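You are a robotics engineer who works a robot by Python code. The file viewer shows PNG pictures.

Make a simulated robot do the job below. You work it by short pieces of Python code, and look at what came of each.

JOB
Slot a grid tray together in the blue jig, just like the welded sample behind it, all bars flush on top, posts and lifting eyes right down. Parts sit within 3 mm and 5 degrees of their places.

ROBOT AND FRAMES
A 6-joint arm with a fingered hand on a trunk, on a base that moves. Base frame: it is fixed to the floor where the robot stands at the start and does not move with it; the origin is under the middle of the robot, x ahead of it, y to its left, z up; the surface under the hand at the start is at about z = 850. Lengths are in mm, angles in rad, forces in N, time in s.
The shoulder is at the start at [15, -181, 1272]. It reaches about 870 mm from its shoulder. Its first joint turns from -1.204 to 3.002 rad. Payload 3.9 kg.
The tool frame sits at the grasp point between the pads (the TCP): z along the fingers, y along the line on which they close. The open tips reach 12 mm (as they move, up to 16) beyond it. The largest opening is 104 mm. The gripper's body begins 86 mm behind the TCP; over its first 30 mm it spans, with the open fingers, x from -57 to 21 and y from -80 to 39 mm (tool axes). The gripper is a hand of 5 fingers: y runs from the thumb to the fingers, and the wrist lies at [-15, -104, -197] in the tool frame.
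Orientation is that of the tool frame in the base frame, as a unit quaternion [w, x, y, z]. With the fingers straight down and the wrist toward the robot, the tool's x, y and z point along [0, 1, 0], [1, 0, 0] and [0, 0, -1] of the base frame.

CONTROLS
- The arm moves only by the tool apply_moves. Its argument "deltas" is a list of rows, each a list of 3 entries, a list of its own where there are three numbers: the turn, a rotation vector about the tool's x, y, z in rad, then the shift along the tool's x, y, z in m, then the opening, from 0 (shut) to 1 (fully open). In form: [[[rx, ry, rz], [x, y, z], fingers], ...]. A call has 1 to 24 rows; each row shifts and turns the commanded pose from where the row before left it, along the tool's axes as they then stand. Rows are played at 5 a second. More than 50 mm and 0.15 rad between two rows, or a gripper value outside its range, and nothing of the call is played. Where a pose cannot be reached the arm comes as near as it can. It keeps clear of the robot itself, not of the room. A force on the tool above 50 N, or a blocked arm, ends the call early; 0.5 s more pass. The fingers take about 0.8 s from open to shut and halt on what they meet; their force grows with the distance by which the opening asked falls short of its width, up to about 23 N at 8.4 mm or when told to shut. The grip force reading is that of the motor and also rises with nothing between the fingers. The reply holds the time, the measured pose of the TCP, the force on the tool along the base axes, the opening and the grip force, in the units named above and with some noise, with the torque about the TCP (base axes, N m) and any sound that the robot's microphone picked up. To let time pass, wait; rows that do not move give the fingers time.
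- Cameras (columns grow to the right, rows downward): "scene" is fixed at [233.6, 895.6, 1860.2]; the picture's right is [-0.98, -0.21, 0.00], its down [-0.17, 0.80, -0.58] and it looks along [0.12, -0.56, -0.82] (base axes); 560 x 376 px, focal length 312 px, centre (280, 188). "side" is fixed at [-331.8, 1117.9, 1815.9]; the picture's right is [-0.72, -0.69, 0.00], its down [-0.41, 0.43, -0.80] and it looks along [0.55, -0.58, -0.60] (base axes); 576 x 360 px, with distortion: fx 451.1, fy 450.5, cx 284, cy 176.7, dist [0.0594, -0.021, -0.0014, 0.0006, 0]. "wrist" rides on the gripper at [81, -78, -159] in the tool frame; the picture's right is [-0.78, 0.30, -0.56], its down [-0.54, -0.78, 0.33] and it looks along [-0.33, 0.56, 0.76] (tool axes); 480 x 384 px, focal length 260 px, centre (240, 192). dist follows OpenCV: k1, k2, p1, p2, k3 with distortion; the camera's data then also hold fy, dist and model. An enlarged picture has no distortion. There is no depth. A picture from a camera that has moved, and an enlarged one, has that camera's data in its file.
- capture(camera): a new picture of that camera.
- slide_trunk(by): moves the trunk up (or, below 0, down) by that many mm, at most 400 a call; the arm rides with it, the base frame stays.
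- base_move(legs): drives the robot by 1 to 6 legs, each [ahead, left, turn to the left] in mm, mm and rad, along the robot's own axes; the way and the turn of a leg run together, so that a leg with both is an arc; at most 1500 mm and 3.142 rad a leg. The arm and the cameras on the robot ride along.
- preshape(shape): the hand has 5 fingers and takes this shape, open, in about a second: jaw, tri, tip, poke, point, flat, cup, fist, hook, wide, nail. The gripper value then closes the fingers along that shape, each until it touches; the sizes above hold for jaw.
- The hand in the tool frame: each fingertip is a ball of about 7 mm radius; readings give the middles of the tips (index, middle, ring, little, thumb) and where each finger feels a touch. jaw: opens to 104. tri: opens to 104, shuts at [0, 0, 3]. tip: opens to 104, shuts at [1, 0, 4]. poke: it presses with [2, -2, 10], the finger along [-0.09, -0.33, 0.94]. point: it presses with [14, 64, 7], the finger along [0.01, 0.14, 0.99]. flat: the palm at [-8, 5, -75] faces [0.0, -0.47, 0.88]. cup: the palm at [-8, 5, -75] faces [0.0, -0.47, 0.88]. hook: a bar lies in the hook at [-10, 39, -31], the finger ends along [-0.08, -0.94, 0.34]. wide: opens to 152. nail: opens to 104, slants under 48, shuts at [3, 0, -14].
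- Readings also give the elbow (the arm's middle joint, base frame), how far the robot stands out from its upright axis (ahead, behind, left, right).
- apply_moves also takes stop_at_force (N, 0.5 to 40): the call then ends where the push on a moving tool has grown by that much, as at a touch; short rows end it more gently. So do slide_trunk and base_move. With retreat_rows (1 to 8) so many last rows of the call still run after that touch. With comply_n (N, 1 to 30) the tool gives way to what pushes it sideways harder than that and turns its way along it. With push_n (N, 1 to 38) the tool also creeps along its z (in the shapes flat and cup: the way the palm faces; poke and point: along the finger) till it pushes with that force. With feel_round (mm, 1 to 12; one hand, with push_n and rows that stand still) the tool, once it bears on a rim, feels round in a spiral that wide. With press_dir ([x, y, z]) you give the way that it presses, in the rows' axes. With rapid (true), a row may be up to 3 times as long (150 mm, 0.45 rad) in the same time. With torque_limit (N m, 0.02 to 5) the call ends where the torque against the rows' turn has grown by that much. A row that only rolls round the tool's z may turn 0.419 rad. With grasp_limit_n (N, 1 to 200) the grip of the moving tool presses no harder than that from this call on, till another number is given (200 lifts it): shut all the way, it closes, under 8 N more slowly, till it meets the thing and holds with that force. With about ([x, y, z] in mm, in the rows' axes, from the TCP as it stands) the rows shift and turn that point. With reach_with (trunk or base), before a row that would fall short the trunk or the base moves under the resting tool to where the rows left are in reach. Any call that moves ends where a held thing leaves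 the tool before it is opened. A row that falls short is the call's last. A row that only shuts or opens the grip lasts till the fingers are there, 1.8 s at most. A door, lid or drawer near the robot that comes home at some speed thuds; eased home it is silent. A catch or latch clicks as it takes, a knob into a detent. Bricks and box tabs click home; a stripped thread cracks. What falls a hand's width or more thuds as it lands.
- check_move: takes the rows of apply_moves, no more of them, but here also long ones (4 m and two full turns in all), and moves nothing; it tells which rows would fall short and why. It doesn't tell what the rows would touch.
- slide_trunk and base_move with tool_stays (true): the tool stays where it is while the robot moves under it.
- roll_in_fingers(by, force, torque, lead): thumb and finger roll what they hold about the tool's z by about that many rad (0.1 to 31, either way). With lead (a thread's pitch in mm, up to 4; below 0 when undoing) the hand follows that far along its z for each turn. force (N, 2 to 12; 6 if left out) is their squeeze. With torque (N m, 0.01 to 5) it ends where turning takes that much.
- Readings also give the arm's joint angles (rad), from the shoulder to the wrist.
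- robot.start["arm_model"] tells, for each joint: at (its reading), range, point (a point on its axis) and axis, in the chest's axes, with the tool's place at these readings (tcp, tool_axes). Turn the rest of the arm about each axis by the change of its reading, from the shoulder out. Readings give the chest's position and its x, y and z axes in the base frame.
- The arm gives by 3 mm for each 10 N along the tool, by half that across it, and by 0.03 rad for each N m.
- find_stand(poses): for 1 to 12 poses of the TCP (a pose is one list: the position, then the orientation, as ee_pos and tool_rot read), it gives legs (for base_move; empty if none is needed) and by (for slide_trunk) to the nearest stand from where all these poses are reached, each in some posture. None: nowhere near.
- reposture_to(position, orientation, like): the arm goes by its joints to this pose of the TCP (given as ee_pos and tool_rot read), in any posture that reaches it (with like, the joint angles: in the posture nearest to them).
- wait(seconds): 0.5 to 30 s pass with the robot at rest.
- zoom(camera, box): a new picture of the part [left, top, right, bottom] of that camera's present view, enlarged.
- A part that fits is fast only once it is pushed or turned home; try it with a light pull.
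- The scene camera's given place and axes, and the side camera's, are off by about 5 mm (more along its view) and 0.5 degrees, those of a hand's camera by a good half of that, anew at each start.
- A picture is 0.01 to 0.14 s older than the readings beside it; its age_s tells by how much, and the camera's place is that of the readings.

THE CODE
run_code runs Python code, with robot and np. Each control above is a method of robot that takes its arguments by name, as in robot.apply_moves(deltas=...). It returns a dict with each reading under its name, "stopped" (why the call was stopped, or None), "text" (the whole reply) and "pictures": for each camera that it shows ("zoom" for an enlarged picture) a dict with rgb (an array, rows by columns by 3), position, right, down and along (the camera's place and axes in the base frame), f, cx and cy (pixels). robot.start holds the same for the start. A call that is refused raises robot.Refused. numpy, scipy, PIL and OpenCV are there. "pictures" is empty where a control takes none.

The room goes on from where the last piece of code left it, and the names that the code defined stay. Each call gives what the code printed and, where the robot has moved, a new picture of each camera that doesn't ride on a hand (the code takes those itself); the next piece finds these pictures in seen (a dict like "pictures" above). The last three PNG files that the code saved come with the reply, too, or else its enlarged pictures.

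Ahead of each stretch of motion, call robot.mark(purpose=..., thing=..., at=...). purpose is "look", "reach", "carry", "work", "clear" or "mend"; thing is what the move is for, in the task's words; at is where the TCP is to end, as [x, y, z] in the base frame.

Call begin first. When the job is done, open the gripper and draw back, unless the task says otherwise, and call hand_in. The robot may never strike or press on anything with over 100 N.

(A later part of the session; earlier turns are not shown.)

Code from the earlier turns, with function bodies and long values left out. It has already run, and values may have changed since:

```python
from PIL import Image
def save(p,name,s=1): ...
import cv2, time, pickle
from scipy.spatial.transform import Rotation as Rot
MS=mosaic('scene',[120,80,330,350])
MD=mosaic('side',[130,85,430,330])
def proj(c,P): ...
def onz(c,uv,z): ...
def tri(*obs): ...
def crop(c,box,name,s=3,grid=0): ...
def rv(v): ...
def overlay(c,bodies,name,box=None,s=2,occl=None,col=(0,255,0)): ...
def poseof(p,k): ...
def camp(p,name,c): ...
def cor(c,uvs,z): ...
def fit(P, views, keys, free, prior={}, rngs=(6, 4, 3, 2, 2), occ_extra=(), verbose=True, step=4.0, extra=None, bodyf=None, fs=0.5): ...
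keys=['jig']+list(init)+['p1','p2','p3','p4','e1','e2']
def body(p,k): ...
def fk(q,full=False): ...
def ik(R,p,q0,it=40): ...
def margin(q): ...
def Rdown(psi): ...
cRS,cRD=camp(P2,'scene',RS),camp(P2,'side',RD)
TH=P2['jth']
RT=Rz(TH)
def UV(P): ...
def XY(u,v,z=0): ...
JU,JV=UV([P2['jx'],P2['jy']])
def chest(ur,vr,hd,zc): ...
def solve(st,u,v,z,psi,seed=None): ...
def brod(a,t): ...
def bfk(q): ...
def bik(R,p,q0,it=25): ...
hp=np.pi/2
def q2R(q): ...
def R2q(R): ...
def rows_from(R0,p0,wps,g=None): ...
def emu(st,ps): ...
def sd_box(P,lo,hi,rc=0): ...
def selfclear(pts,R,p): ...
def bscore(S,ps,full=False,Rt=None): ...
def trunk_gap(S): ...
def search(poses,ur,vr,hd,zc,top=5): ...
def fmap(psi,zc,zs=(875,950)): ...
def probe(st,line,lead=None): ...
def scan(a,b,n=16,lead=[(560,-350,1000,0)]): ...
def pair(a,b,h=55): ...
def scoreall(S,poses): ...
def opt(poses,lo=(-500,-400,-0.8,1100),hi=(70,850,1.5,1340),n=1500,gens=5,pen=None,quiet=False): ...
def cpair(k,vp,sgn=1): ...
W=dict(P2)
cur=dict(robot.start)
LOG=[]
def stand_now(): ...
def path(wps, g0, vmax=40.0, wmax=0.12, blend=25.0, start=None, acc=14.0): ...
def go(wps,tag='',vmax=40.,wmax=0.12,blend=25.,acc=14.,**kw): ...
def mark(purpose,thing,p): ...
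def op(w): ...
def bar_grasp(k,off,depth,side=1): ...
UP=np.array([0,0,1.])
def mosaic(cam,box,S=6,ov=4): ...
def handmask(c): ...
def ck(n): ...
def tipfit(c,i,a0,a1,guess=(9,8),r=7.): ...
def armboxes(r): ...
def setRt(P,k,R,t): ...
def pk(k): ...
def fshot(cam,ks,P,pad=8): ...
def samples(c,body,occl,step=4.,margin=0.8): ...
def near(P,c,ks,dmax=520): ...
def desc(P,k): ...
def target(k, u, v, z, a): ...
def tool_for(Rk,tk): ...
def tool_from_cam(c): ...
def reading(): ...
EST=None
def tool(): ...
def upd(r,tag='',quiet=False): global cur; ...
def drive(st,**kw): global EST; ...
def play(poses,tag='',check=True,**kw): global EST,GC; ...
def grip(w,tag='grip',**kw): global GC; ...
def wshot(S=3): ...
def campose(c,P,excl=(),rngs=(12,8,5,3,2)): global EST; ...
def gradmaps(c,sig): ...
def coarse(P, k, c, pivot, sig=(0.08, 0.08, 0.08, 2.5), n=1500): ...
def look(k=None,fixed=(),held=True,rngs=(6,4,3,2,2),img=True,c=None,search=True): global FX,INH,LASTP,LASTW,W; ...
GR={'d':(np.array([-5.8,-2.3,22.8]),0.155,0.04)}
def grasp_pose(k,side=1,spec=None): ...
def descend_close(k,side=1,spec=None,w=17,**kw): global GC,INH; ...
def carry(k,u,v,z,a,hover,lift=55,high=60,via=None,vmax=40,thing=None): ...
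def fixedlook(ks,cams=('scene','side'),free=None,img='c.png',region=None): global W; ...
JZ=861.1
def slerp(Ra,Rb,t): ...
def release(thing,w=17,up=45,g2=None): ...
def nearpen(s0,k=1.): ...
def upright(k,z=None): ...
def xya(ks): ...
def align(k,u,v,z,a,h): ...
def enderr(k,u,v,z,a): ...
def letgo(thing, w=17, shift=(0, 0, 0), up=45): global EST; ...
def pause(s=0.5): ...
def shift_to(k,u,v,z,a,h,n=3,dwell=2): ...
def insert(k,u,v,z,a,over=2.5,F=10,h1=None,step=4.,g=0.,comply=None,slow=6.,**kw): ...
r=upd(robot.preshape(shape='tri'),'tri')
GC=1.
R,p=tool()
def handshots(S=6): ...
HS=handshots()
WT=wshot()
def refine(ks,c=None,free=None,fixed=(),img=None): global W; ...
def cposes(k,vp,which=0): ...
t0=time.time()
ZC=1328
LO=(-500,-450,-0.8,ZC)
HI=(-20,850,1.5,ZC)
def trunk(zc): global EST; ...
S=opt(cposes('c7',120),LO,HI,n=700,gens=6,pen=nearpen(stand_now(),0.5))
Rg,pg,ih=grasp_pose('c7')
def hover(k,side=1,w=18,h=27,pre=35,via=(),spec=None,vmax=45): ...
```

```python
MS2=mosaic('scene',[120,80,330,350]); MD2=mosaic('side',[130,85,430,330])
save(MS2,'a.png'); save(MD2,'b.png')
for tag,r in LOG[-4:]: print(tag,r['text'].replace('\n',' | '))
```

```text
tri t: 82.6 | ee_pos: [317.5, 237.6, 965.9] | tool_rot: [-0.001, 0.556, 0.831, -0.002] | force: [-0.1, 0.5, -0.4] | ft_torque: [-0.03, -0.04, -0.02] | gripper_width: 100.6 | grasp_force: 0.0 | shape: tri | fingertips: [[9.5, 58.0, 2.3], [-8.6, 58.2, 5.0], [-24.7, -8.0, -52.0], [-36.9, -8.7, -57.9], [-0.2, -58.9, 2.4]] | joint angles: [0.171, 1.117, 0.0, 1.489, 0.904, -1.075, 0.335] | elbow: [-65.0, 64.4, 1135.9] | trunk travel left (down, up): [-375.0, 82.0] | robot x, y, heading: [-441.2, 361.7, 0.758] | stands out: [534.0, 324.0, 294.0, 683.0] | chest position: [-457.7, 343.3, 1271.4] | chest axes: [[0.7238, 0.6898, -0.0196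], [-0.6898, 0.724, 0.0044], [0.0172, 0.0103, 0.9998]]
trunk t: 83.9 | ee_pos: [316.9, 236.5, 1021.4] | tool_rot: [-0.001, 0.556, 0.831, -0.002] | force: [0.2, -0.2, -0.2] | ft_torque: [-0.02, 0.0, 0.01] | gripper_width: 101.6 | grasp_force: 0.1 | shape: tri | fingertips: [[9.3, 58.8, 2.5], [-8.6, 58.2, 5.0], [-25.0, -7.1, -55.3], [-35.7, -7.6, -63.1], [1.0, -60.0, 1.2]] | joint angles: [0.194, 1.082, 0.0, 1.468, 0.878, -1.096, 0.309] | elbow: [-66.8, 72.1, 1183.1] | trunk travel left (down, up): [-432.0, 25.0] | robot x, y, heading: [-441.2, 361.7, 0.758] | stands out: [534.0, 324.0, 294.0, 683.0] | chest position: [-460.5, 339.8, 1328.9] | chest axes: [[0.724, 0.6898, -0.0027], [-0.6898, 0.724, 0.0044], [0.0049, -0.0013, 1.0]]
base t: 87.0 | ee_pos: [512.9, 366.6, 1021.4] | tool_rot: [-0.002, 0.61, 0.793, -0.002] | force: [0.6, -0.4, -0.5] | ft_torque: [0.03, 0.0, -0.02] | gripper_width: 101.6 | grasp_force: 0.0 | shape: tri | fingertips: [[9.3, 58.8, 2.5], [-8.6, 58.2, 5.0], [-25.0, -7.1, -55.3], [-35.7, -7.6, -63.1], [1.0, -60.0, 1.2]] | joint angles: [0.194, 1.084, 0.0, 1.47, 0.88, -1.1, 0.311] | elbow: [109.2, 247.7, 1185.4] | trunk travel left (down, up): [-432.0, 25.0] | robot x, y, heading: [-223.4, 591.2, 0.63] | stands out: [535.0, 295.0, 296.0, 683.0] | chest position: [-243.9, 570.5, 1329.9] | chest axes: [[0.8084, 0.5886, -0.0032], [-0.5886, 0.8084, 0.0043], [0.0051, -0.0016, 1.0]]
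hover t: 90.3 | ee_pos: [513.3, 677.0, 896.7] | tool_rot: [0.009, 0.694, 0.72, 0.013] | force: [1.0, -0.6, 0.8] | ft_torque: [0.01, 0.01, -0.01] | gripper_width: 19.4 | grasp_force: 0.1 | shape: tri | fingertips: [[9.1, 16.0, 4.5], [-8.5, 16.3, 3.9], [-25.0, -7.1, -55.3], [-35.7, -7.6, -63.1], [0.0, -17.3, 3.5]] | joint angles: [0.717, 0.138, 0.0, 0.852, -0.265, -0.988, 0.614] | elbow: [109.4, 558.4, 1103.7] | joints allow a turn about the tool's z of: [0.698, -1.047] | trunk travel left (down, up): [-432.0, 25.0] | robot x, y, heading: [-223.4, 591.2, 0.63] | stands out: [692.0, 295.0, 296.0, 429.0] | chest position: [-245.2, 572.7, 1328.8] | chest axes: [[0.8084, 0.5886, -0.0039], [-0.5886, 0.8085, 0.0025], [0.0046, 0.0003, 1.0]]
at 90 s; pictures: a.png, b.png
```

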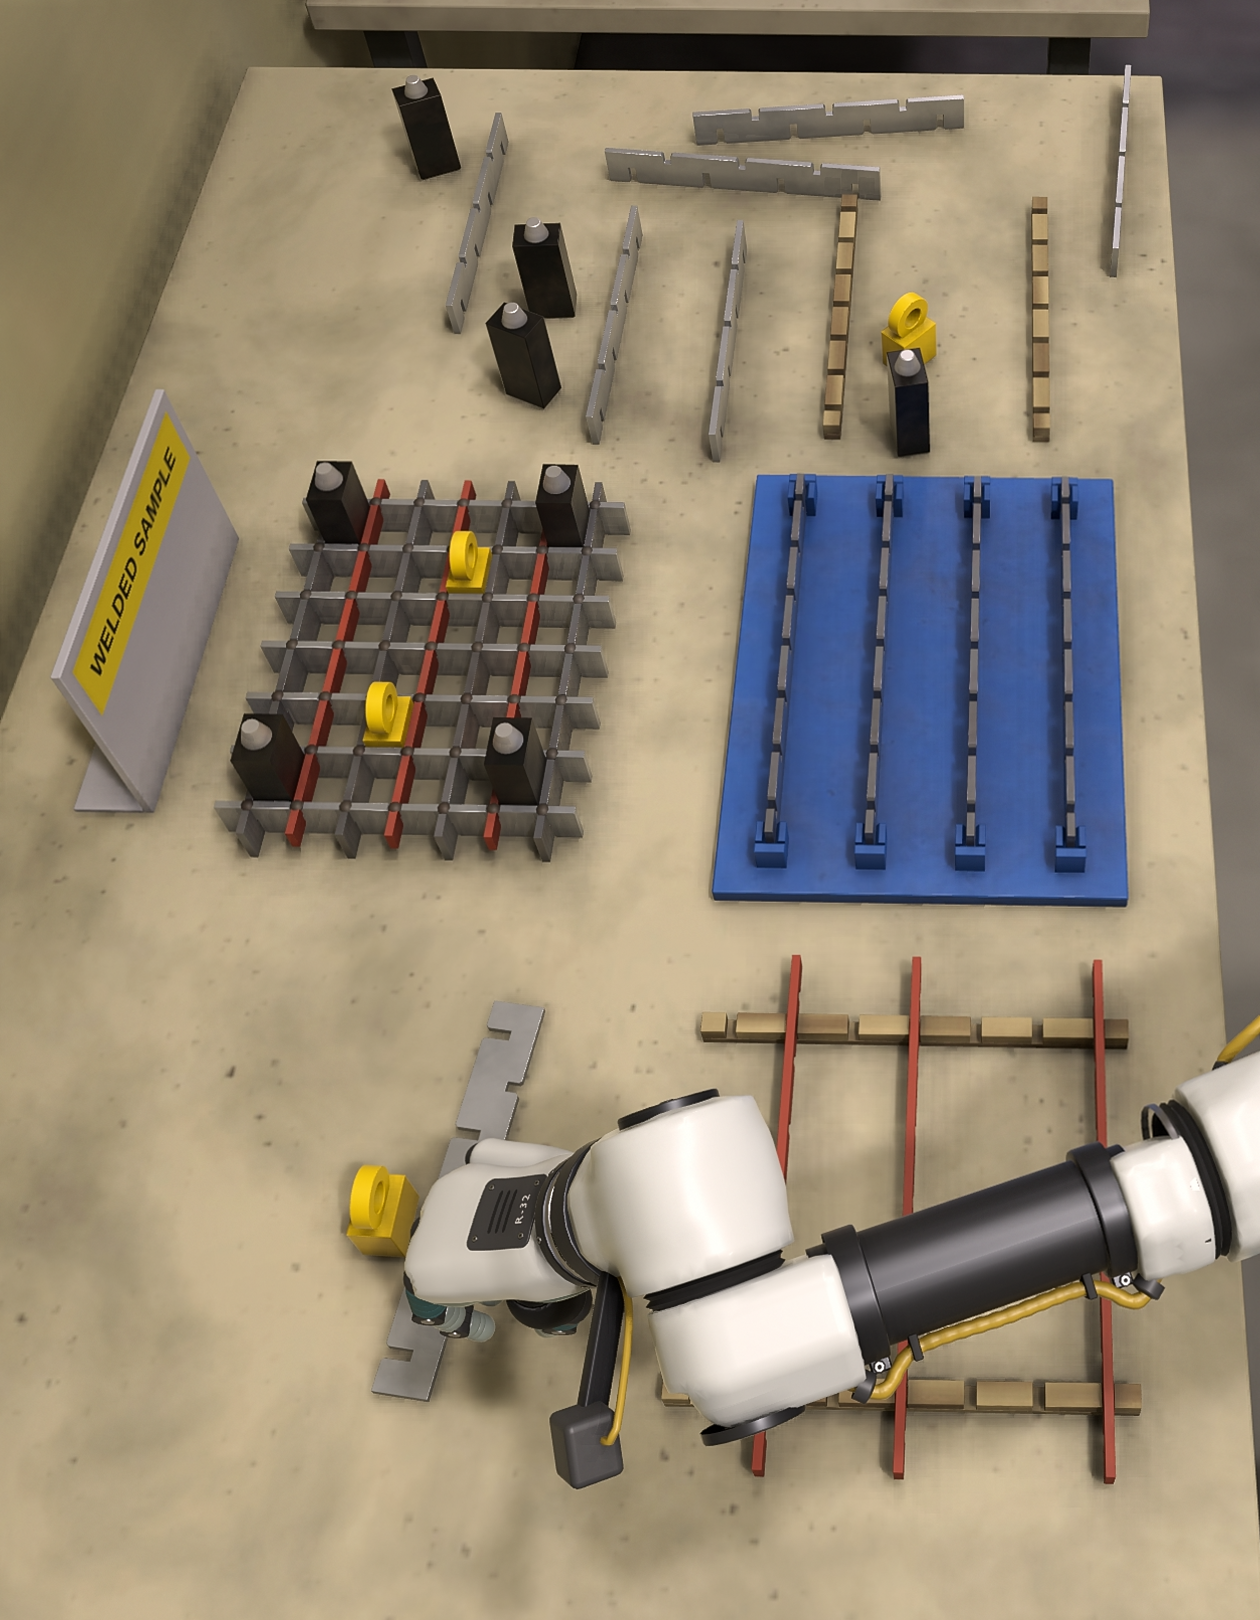

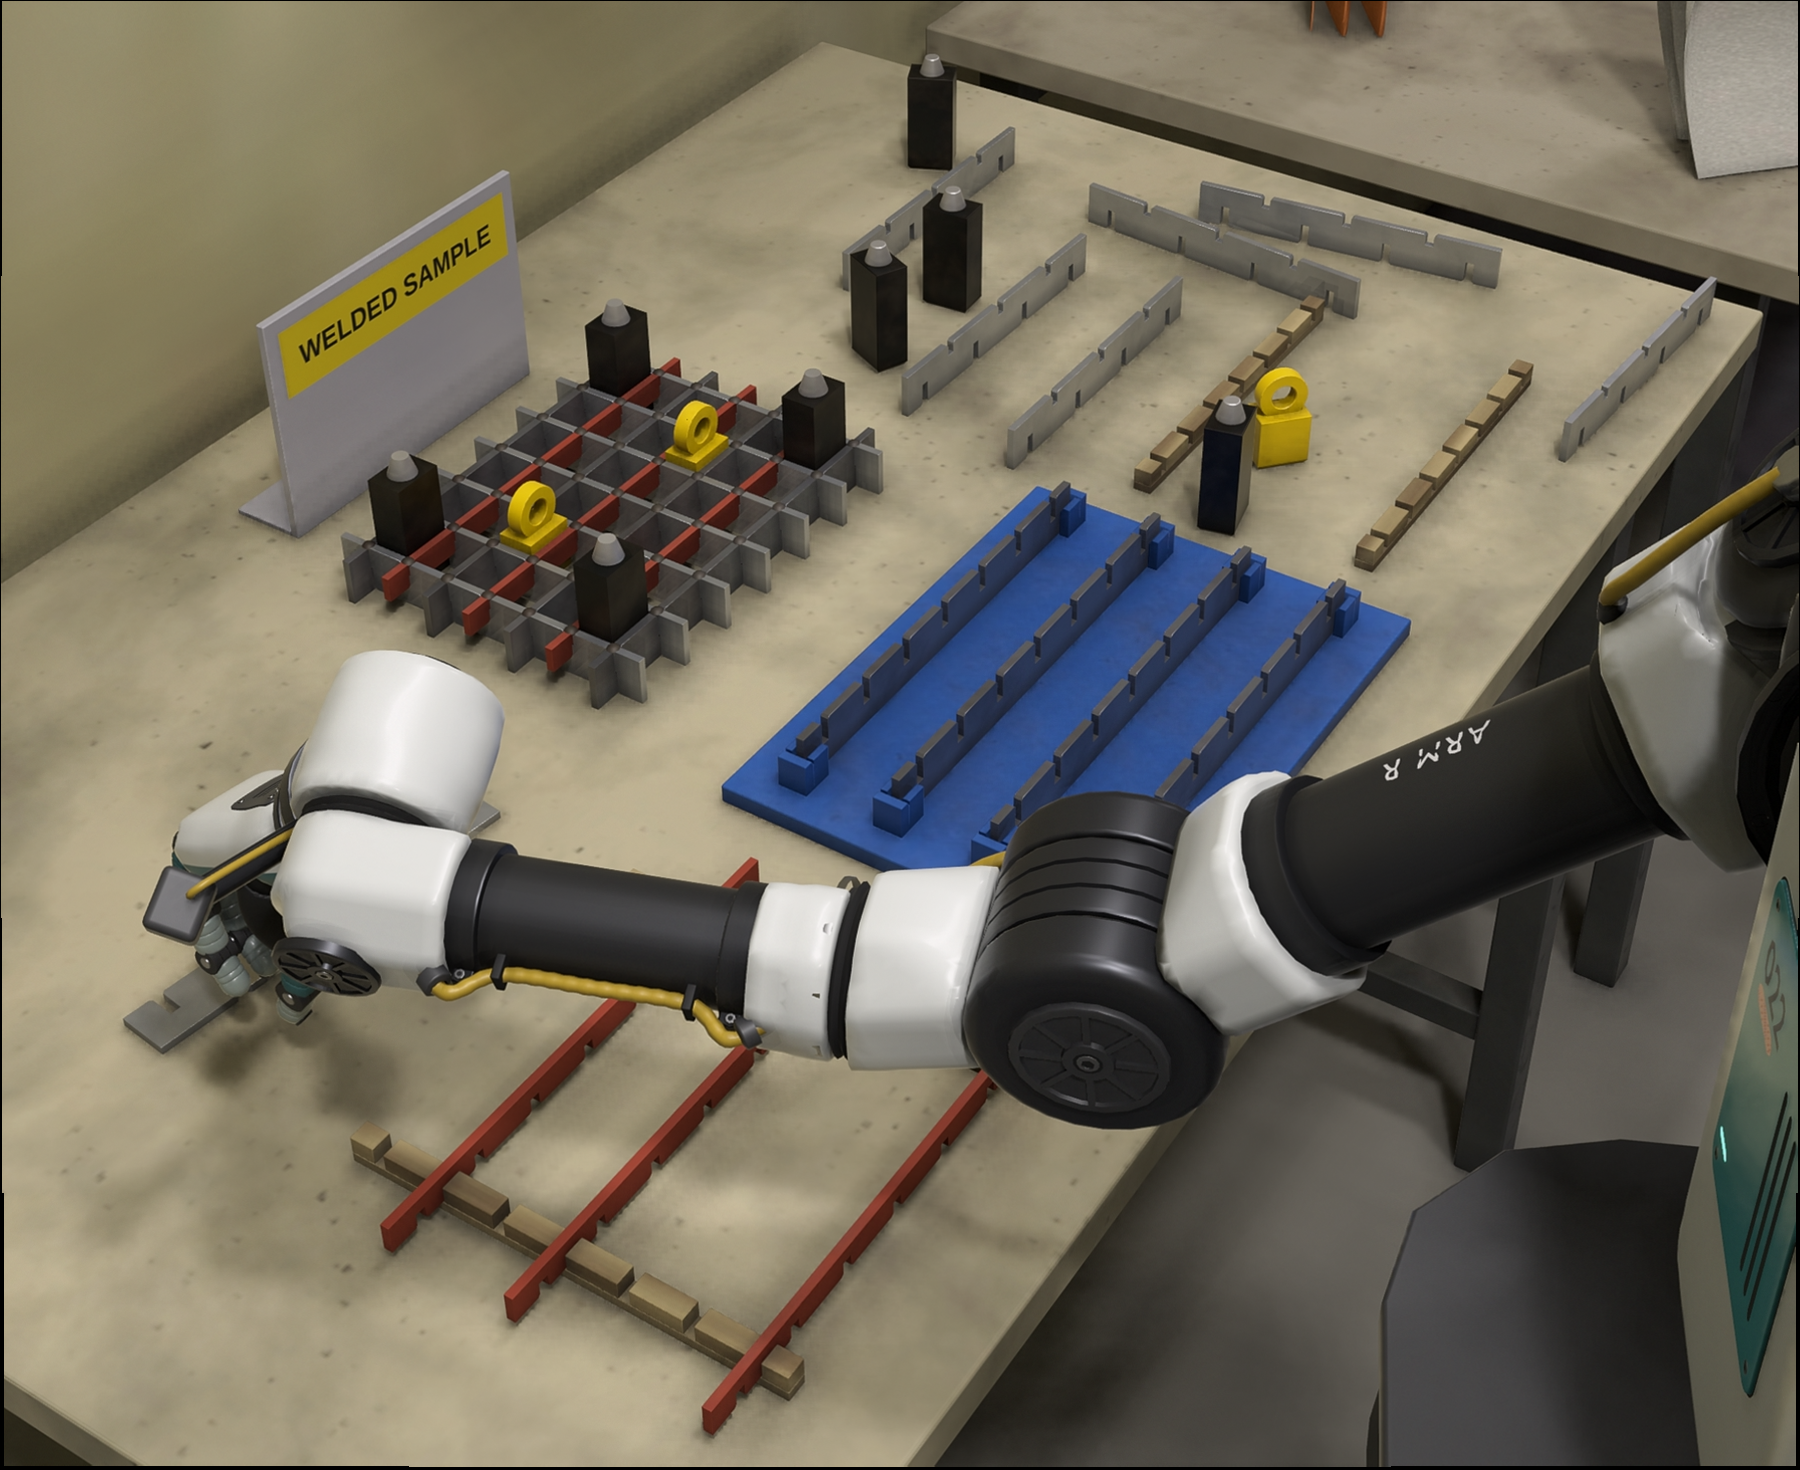

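```python
cS2,cD2=camp(W,'scene',MS2),camp(W,'side',MD2)
cs=cor(cS2,[(496,1001),(545,1007),(429,1399),(373,1391)],855); print(UV(cs[0]),UV(cs[1]),UV(cs[2]),UV(cs[3]))
xb=(cs[3]+cs[2]-cs[0]-cs[1]); xb/=np.linalg.norm(xb); zb=np.cross(UP,xb); zb*=np.sign(zb@(cs[1]-cs[0]))
Rb=np.stack([xb,np.cross(zb,xb),zb],1); tb=(cs[0]+cs[3])/2-UP*2.5
setRt(W,'c7',Rb,tb); print(desc(W,'c7'),poseof(W,'c7')[0]-Rb)
MS2['occ']=armboxes(cur); 
vs=[(lambda p:camp(p,'scene',MS2),['c7'],['e1'])]
P,sd,st=fit(W,vs,['c7'],xya(['c7']),rngs=(4,3,2),step=2); print(desc(P,'c7'),st)
for q in pk('c7'): W[q]=P[q]
R,t=poseof(W,'c7'); print('centre',UV(t+R@[0,0,15]),'far edge',UV(t),'e1',UV(poseof(W,'e1')[1]))
# rails
for nm,a,b in [('railL far top corners',(663,1375),(351,1135)),('',(663,1398),(367,1147)),('railL near',(1140,1386),(804,1361)),('',(1141,1408),(787,1374)),('railR',(702,1014),None),('',(701,1032),None),('',(1127,1021),None),('',(1128,1040),None)]:
    print(nm,UV(onz(cS2,a,865.5)), None if b is None else UV(tri((camp(W,'scene',MS),a),(camp(W,'side',MD),b))[0]))
crop(MS2,(640,990,900,1070),'a.png',5,20); crop(MD2,(330,1110,560,1260),'b.png',5,20)
HS=handshots(); im=[Image.fromarray(h['rgb']).resize((h['rgb'].shape[1]*2,h['rgb'].shape[0]*2),Image.BICUBIC) for h in HS]
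H=max(i.height for i in im); o=Image.new('RGB',(sum(i.width for i in im),H)); o.paste(im[0],(0,0)); o.paste(im[1],(im[0].width,0)); o.save('c.png'); print(im[0].size)
```

```text
[681.101 376.417 855.   ] [652.003 379.666 855.   ] [679.494 597.716 855.   ] [709.067 594.329 855.   ]
c7 u 258.67 v 344.18 z 852.50 a 1.4443 tilt -1.5708 pitch -0.0000 [[ 0. -0.  0.]
 [ 0. -0.  0.]
 [ 0.  0.  0.]]
c7 u 259.45 v 344.06 z 852.50 a 1.4417 tilt -1.5708 pitch -0.0000 {(0, 'c7'): (43, 44, 0.14)}
centre [680.983 487.184 852.5  ] far edge [695.859 485.253 852.5  ] e1 [716.786 508.213 849.998]
railL far top corners [558.909 586.29  865.5  ] [562.308 588.266 858.126]
 [557.66  597.514 865.5  ] [558.541 592.217 851.959]
railL near [315.048 587.173 865.5  ] [314.684 586.36  863.421]
 [314.934 597.857 865.5  ] [314.971 598.162 867.829]
railR [558.657 387.127 865.5  ] None
 [558.132 398.178 865.5  ] None
 [315.141 387.044 865.5  ] None
 [314.952 398.651 865.5  ] None
(972, 768)
at 90 s; pictures: a.png, b.png, c.png
```

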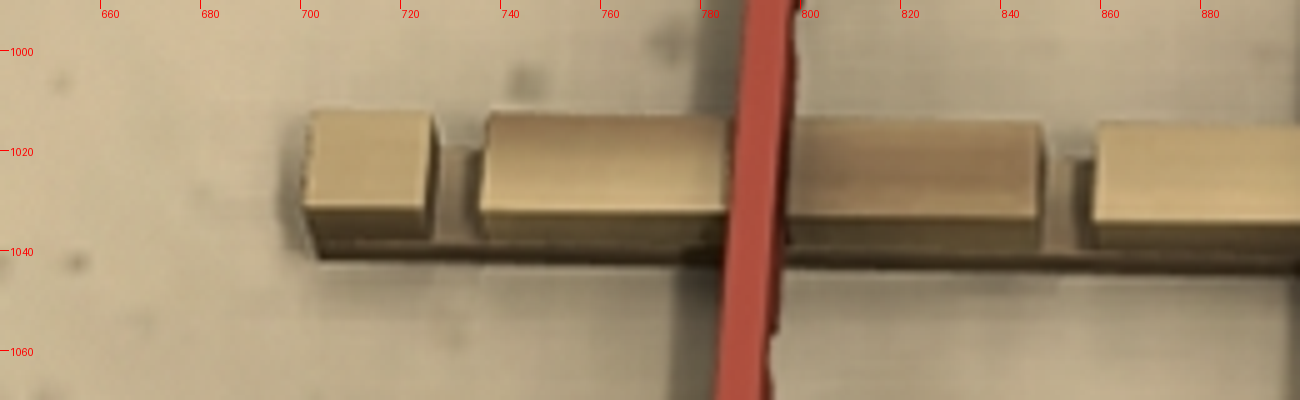

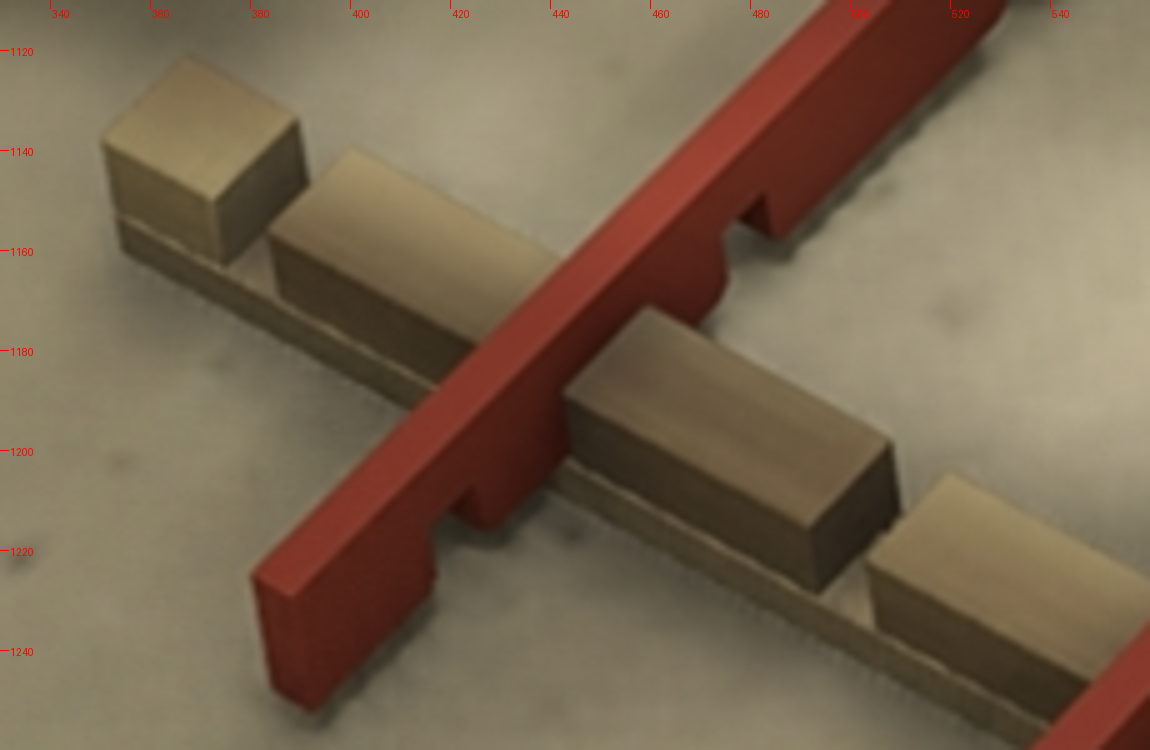

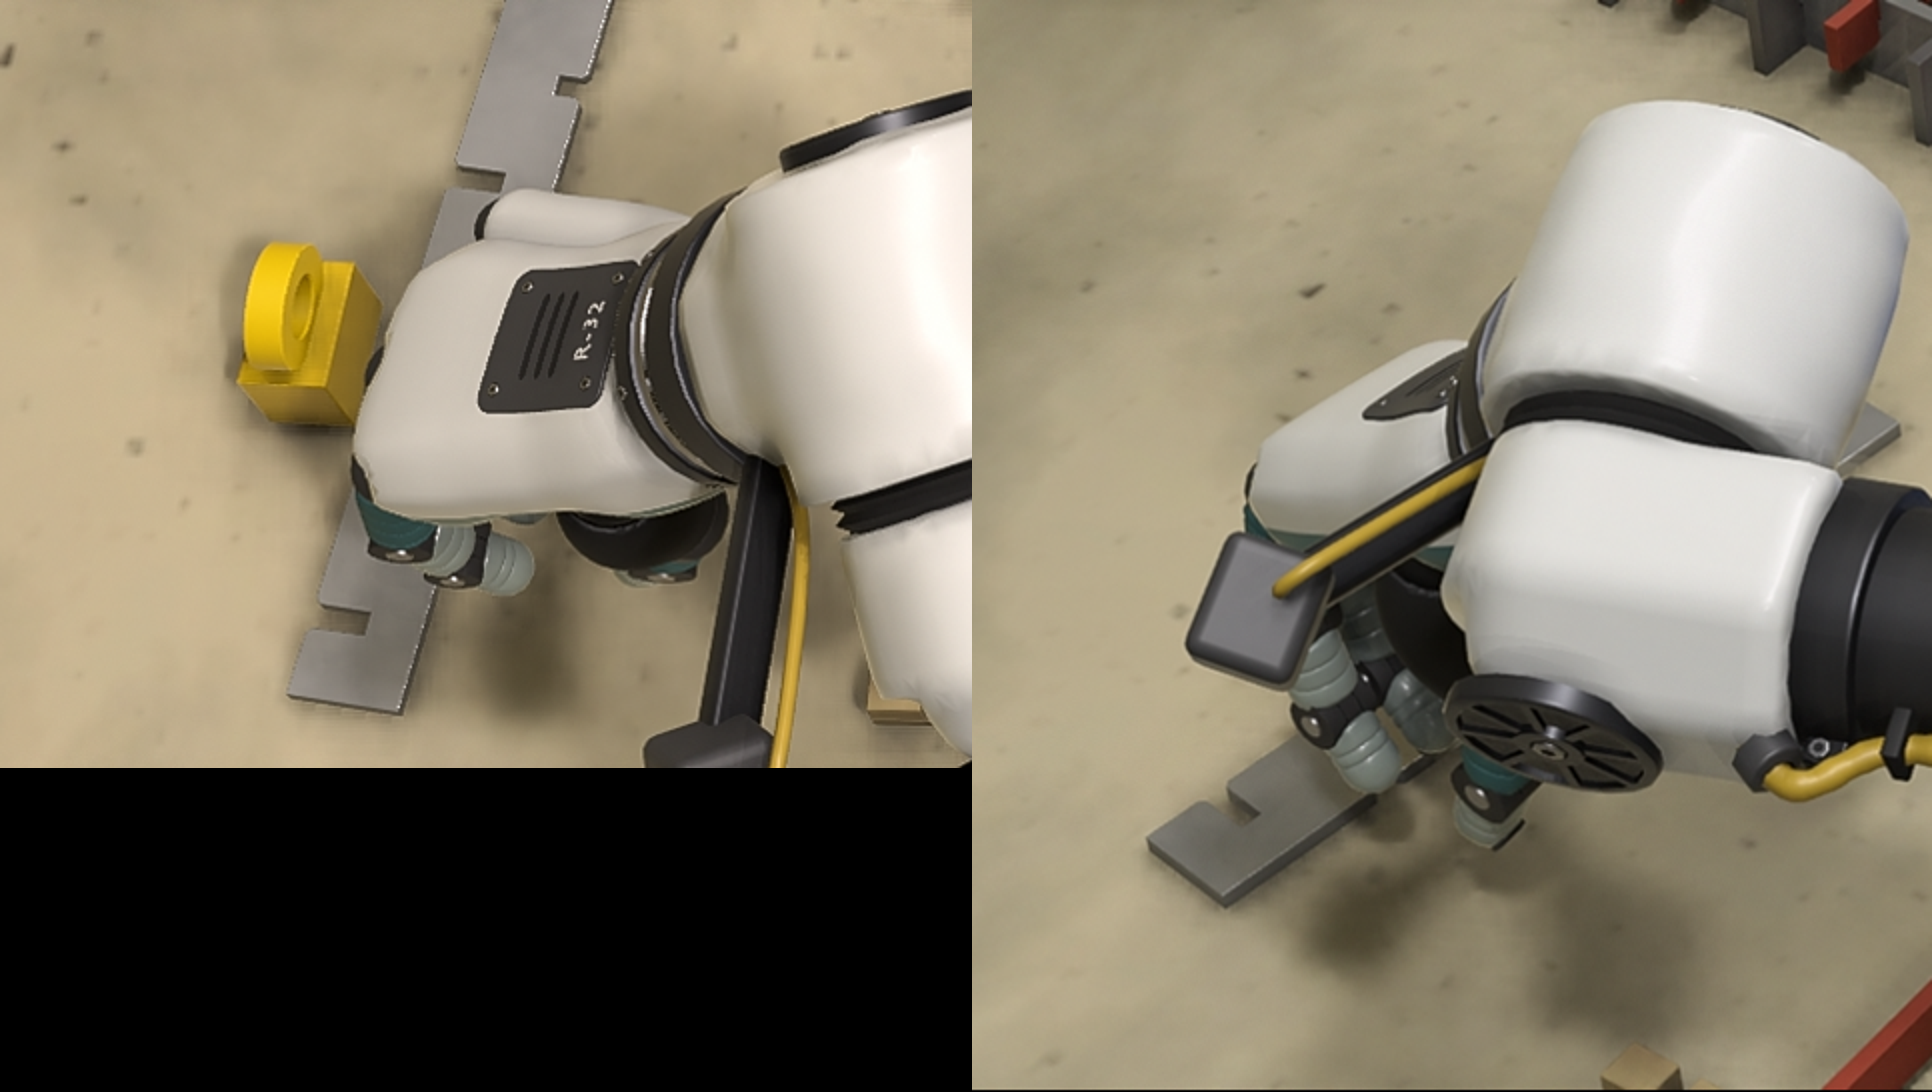

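```python
Rb,tb=poseof(W,'c7'); cb=tb+Rb@[0,0,15]; psi=W['c7.a']-hp
Rn_=Rdown(psi); ph=cb-Rn_[:,0]*9; ph[2]=893
mark('mend','fallen cross bar',[ph[0],ph[1],850])
r=upd(robot.preshape(shape='nail'),'nail'); GC=1.; print(r['fingertips'])
EST=None; R,p=tool()
ps=path([(Rn_,ph+XY(-45,5,3),op(44)),(Rn_,ph+XY(-3,-8,0),op(42))],GC,vmax=25,acc=10,blend=20)
print([UV(x[1]).round() for x in ps])
play(ps+[ps[-1]]*2,'hover'); print(cur['text'])
P=look(); HS=handshots()
def side_by_side(cs,name,s=2):
    im=[Image.fromarray(h['rgb']).resize((int(h['rgb'].shape[1]*s),int(h['rgb'].shape[0]*s)),Image.BICUBIC) for h in cs]
    H=max(i.height for i in im); o=Image.new('RGB',(sum(i.width for i in im),H)); x=0
    for i in im: o.paste(i,(x,0)); x+=i.width
    o.save(name)
side_by_side(HS,'c.png',1.7)
```

```text
nail t 91.2 uvz [632.3 567.3 896.7] rot [ 0.003 -0.032 -0.154] F [-0.4  0.3  0.5] T [-0.01  0.03  0.  ] w 97.4 0.1 stop: None []
[[0.7, 59.4, 1.6], [-9.5, -4.7, -43.2], [-25.0, -7.1, -55.3], [-35.7, -7.6, -63.1], [0.7, -58.0, 1.6]]
[array([633., 560., 897.]), array([633., 545., 897.]), array([634., 523., 896.]), array([634., 502., 896.]), array([642., 485., 896.]), array([659., 476., 894.]), array([672., 472., 893.]), array([677., 470., 893.])]
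hover t 93.9 uvz [678.3 469.1 894.1] rot [-0.005  0.003 -0.131] F [-0.8 -0.3 -0.9] T [ 0.01 -0.04 -0.01] w 42.0 0.1 stop: None []
   n 10 reading-aim [ 1.44 -1.18  1.1 ] [-0.005  0.004 -0.002]
t: 93.9
ee_pos: [577.1, 589.1, 894.1]
tool_rot: [0.001, 0.686, 0.728, -0.003]
force: [-0.7, -0.4, -0.9]
mean force: [0.16, -0.24, -0.37]
ft_torque: [0.02, -0.04, -0.01]
gripper_width: 42.0
grasp_force: 0.1
shape: nail
fingertips: [[1.5, 27.9, -14.5], [-8.7, -3.7, -47.0], [-25.0, -6.8, -56.6], [-35.7, -7.6, -63.1], [1.1, -28.6, -15.0]]
joint angles: [0.977, 0.302, 0.0, 0.342, -0.087, -0.731, 0.414]
elbow: [174.2, 534.2, 1177.4]
joints allow a turn about the tool's z of: [0.175, -0.175]
trunk travel left (down, up): [-432.0, 25.0]
robot x, y, heading: [-223.4, 591.2, 0.63]
stands out: [709.0, 295.0, 296.0, 538.0]
chest position: [-244.3, 572.0, 1329.5]
chest axes: [[0.8085, 0.5885, -0.0041], [-0.5885, 0.8085, 0.0031], [0.0051, -0.0001, 1.0]]
  seen-reading [-1.3   0.03 -0.7 ] [-0.003  0.006 -0.002] seen-aim [ 0.14 -1.15  0.4 ] [-0.008  0.01  -0.004] n 320 res 0.37
at 94 s; pictures: scene, side, a.png, c.png
```

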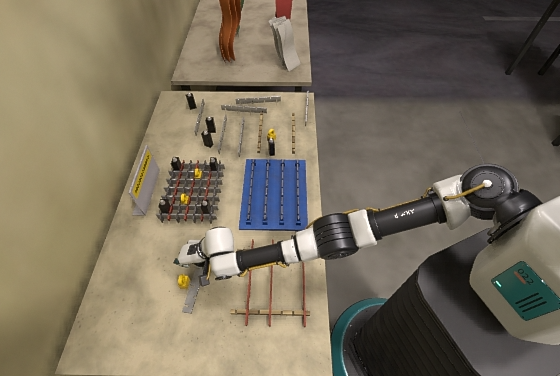

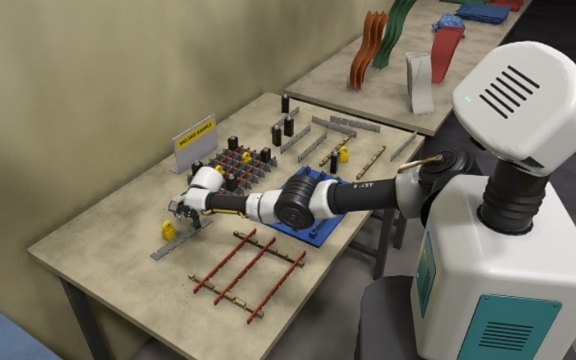

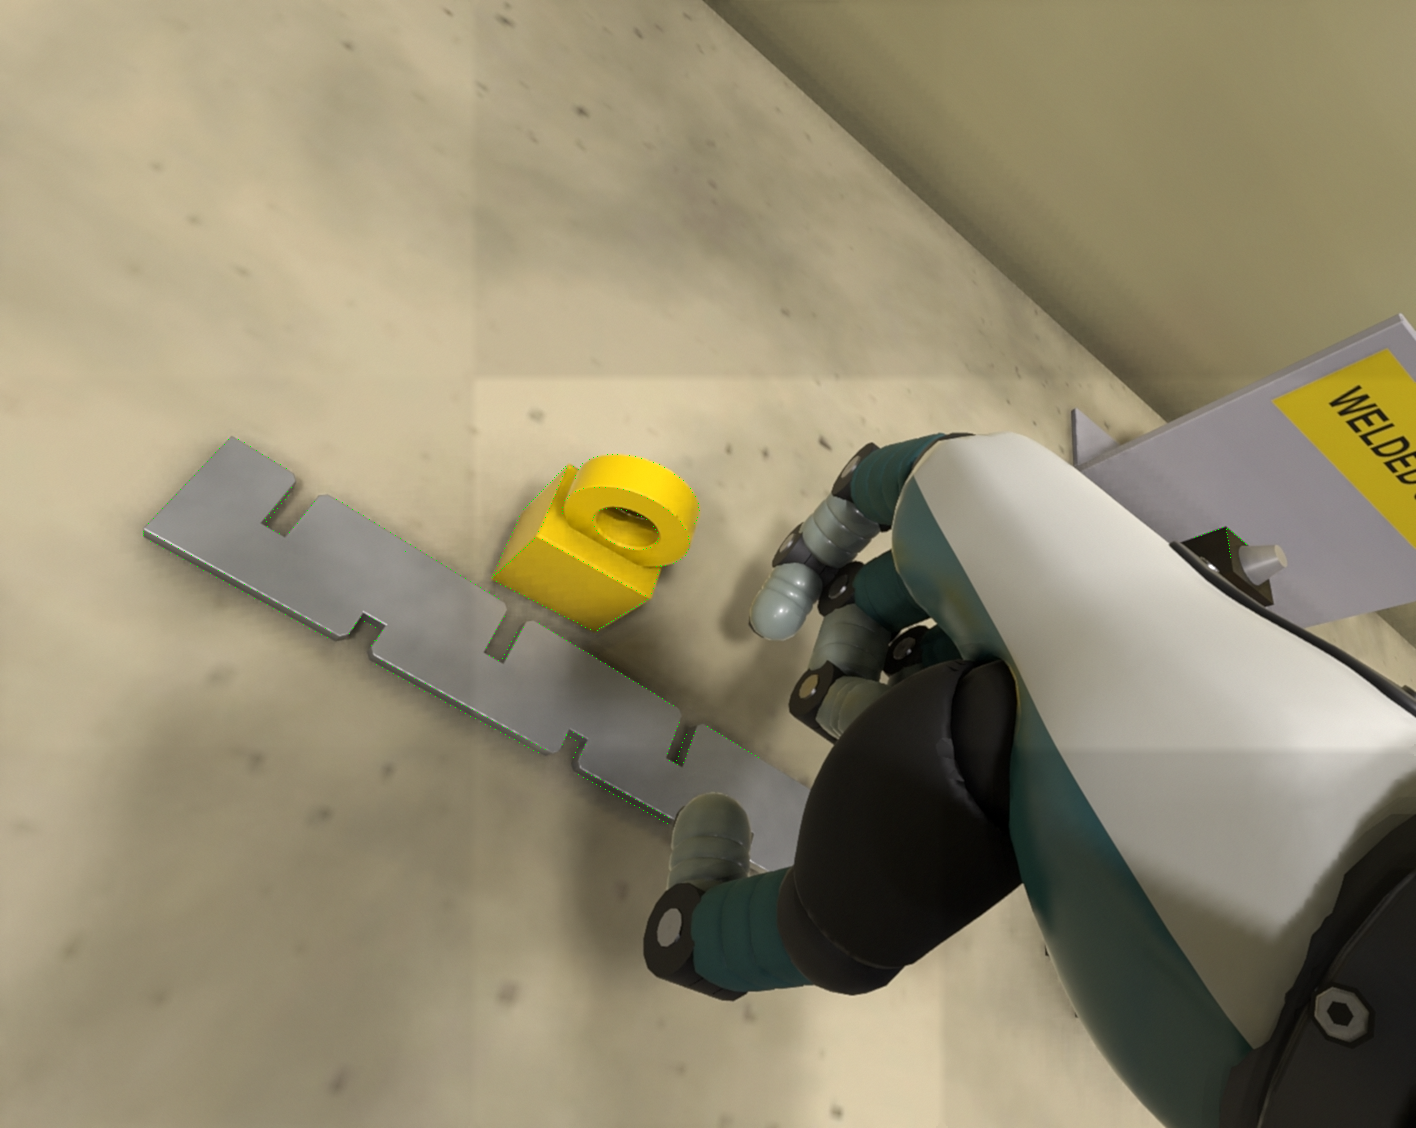

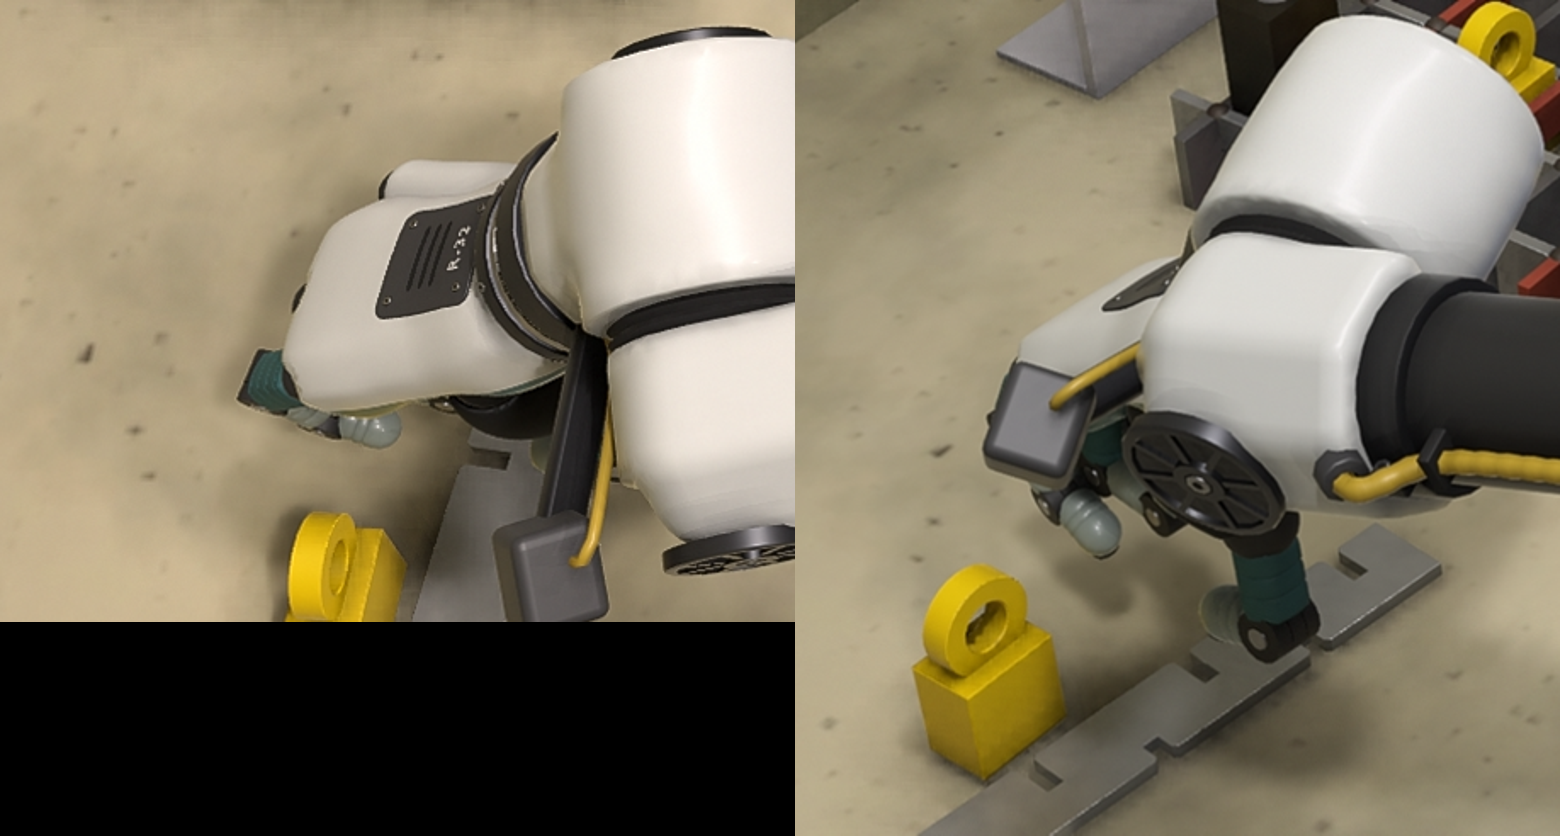

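```python
_bs0=bscore
def Rtilt(psi,tilt): return Rdown(TH+psi)@rv([-tilt,0,0])   # tilt>0: fingers point forward (along tool y)
print(UV(Rtilt(0,0.78)[:,2]),UV(Rtilt(0,0.78)[:,1]))
def bscore(S,ps,full=False):
    if len(ps)==5: return _bs0(S,tuple(ps[:4]),full,Rt=Rtilt(ps[3],ps[4]))
    return _bs0(S,ps,full)
A=[(679,478,843,-0.13),(660,478,885,-0.13),(415,483,858,0),(415,483,900,0)]
B=[(421,492,880,0,0.78),(400,492,900,0,0.78),(420,492,940,0,0.4)]
Cc=[(JU,JV+120,881,hp),(JU,JV+120,945,hp),(430,380,950,0.8)]
s0=stand_now(); print(s0)
for nm,ps in(('A',A),('AB',A+B),('B',B),('BC',B+Cc),('ABC',A+B+Cc)):
    print(nm,end=''); opt(ps,(-500,200,-0.5,1200),(0,900,1.2,1335),n=800,gens=5,pen=nearpen(s0,0.4))
for ps in A+B+Cc: print(ps,bscore(s0[None],ps,True)[:3])
```

```text
[ 0.703 -0.    -0.711] [ 0.711 -0.     0.703]
[-107.332  622.82     0.439 1329.5  ]
A   [ -77.42  663.59    0.56 1335.  ] 0.392 [415 483 900   0]
AB   [ -73.9   663.71    0.53 1335.  ] 0.388 [420.  492.  940.    0.    0.4]
B   [-400.8   470.05    0.96 1200.  ] 0.639 [421.   492.   880.     0.     0.78]
BC   [-145.48  624.7     0.42 1303.86] 0.197 [436.41 261.19 881.     1.57]
ABC   [ -73.02  676.43    0.23 1258.96] 0.099 [420.  492.  940.    0.    0.4]
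(679, 478, 843, -0.13) (array([-1.]), array([[ 1.038,  0.277,  0.   ,  0.1  , -0.095, -0.53 ,  0.416]]), array([94.097]))
(660, 478, 885, -0.13) (array([0.292]), array([[ 0.839,  0.302,  0.   ,  0.592, -0.051, -0.833,  0.432]]), array([95.173]))
(415, 483, 858, 0) (array([0.227]), array([[-0.092,  0.306,  0.   ,  1.862, -0.025, -1.181,  0.566]]), array([39.358]))
(415, 483, 900, 0) (array([0.276]), array([[-0.075,  0.353,  0.   ,  1.978,  0.017, -1.312,  0.577]]), array([49.275]))
(421, 492, 880, 0, 0.78) (array([0.249]), array([[-0.343,  0.319,  0.   ,  1.578, -1.646, -0.476,  2.076]]), array([43.788]))
(400, 492, 900, 0, 0.78) (array([0.244]), array([[-0.414,  0.309,  0.   ,  1.696, -1.562, -0.495,  1.967]]), array([42.808]))
(420, 492, 940, 0, 0.4) (array([0.174]), array([[-0.243,  0.254,  0.   ,  2.051, -0.371, -0.906,  0.72 ]]), array([28.752]))
(np.float64(436.41217810175795), np.float64(261.189057494704), 881, 1.5707963267948966) (array([0.377]), array([[ 0.233,  1.008,  0.   ,  0.997,  1.628, -1.511, -1.666]]), array([161.938]))
(np.float64(436.41217810175795), np.float64(261.189057494704), 945, 1.5707963267948966) (array([0.371]), array([[ 0.101,  1.188,  0.   ,  1.193,  1.831, -1.468, -1.536]]), array([175.49]))
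(430, 380, 950, 0.8) (array([-1.]), array([[-0.618,  1.61 ,  0.   ,  1.939,  1.378, -0.31 ,  0.016]]), array([181.402]))
at 94 s; pictures: none, as the robot has not moved
```

```python
_hm0=handmask
def handmask(c):
    _hm0(c)
    if c['reading']['shape']=='nail':
        k=c['f']/780.3; m=c['mask'].astype(np.uint8)
        cv2.fillPoly(m,[(np.array([(630,890),(660,770),(760,740),(740,590),(830,450),(930,420),(1030,880),(900,1010),(690,1015),(635,980)])*k).astype(np.int32)],0); c['mask']=m>0
    return c
E0=EST; r0=reading()
r=drive((-74,664,0.53),tool_stays=True); print(UV(reading()[1]-r0[1]))
look(img=False)
Rb,tb=poseof(W,'c7'); cb=tb+Rb@[0,0,15]
pn_=cb-Rn_[:,0]*(2+1.3)+Rn_[:,1]*0.3; pn_[2]=850-14.7+8
R,p=tool(); print(UV(p),UV(pn_))
ps=path([(Rn_,pn_+UP*22-Rn_[:,0]*3,op(42)),(Rn_,pn_+UP*6,op(42))],GC,vmax=14,acc=6,blend=6)
play(ps+[ps[-1]],'down',stop_at_force=5)
look(); side_by_side(handshots(),'c.png',1.7); print(cur['fingertips'],cur.get('touch'))
```

```text
base t 96.1 uvz [677.2 469.  893.9] rot [-0.007  0.002 -0.123] F [ 0.2  0.6 -0.5] T [0.03 0.05 0.03] w 42.0 0.0 stop: None []
  stand [ -77.545  666.874    0.532 1329.6  ]
[-1.039 -0.105 -0.2  ]
  seen-reading [-1.51  0.23 -0.28] [-0.001  0.006 -0.006] seen-aim [-1.51  0.23 -0.28] [-0.001  0.006 -0.006] n 313 res 0.41
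[675.718 469.206 893.624] [680.856 483.872 843.3  ]
down t 98.5 uvz [681.8 485.2 851.9] rot [ 0.004 -0.007 -0.124] F [ 0.1 -0.3  1.3] T [0.02 0.02 0.01] w 42.0 0.1 stop: None []
   n 7 reading-aim [0.93 1.33 2.6 ] [ 0.003 -0.008  0.005]
  seen-reading [-0.88 -0.97 -2.12] [ 0.001  0.003 -0.003] seen-aim [0.05 0.36 0.48] [ 0.004 -0.005  0.002] n 307 res 0.42
[[1.5, 27.9, -14.5], [-8.7, -3.7, -47.0], [-25.0, -6.8, -56.6], [-35.7, -7.6, -63.1], [1.1, -28.6, -15.0]] None
at 99 s; pictures: scene, side, a.png, c.png
```

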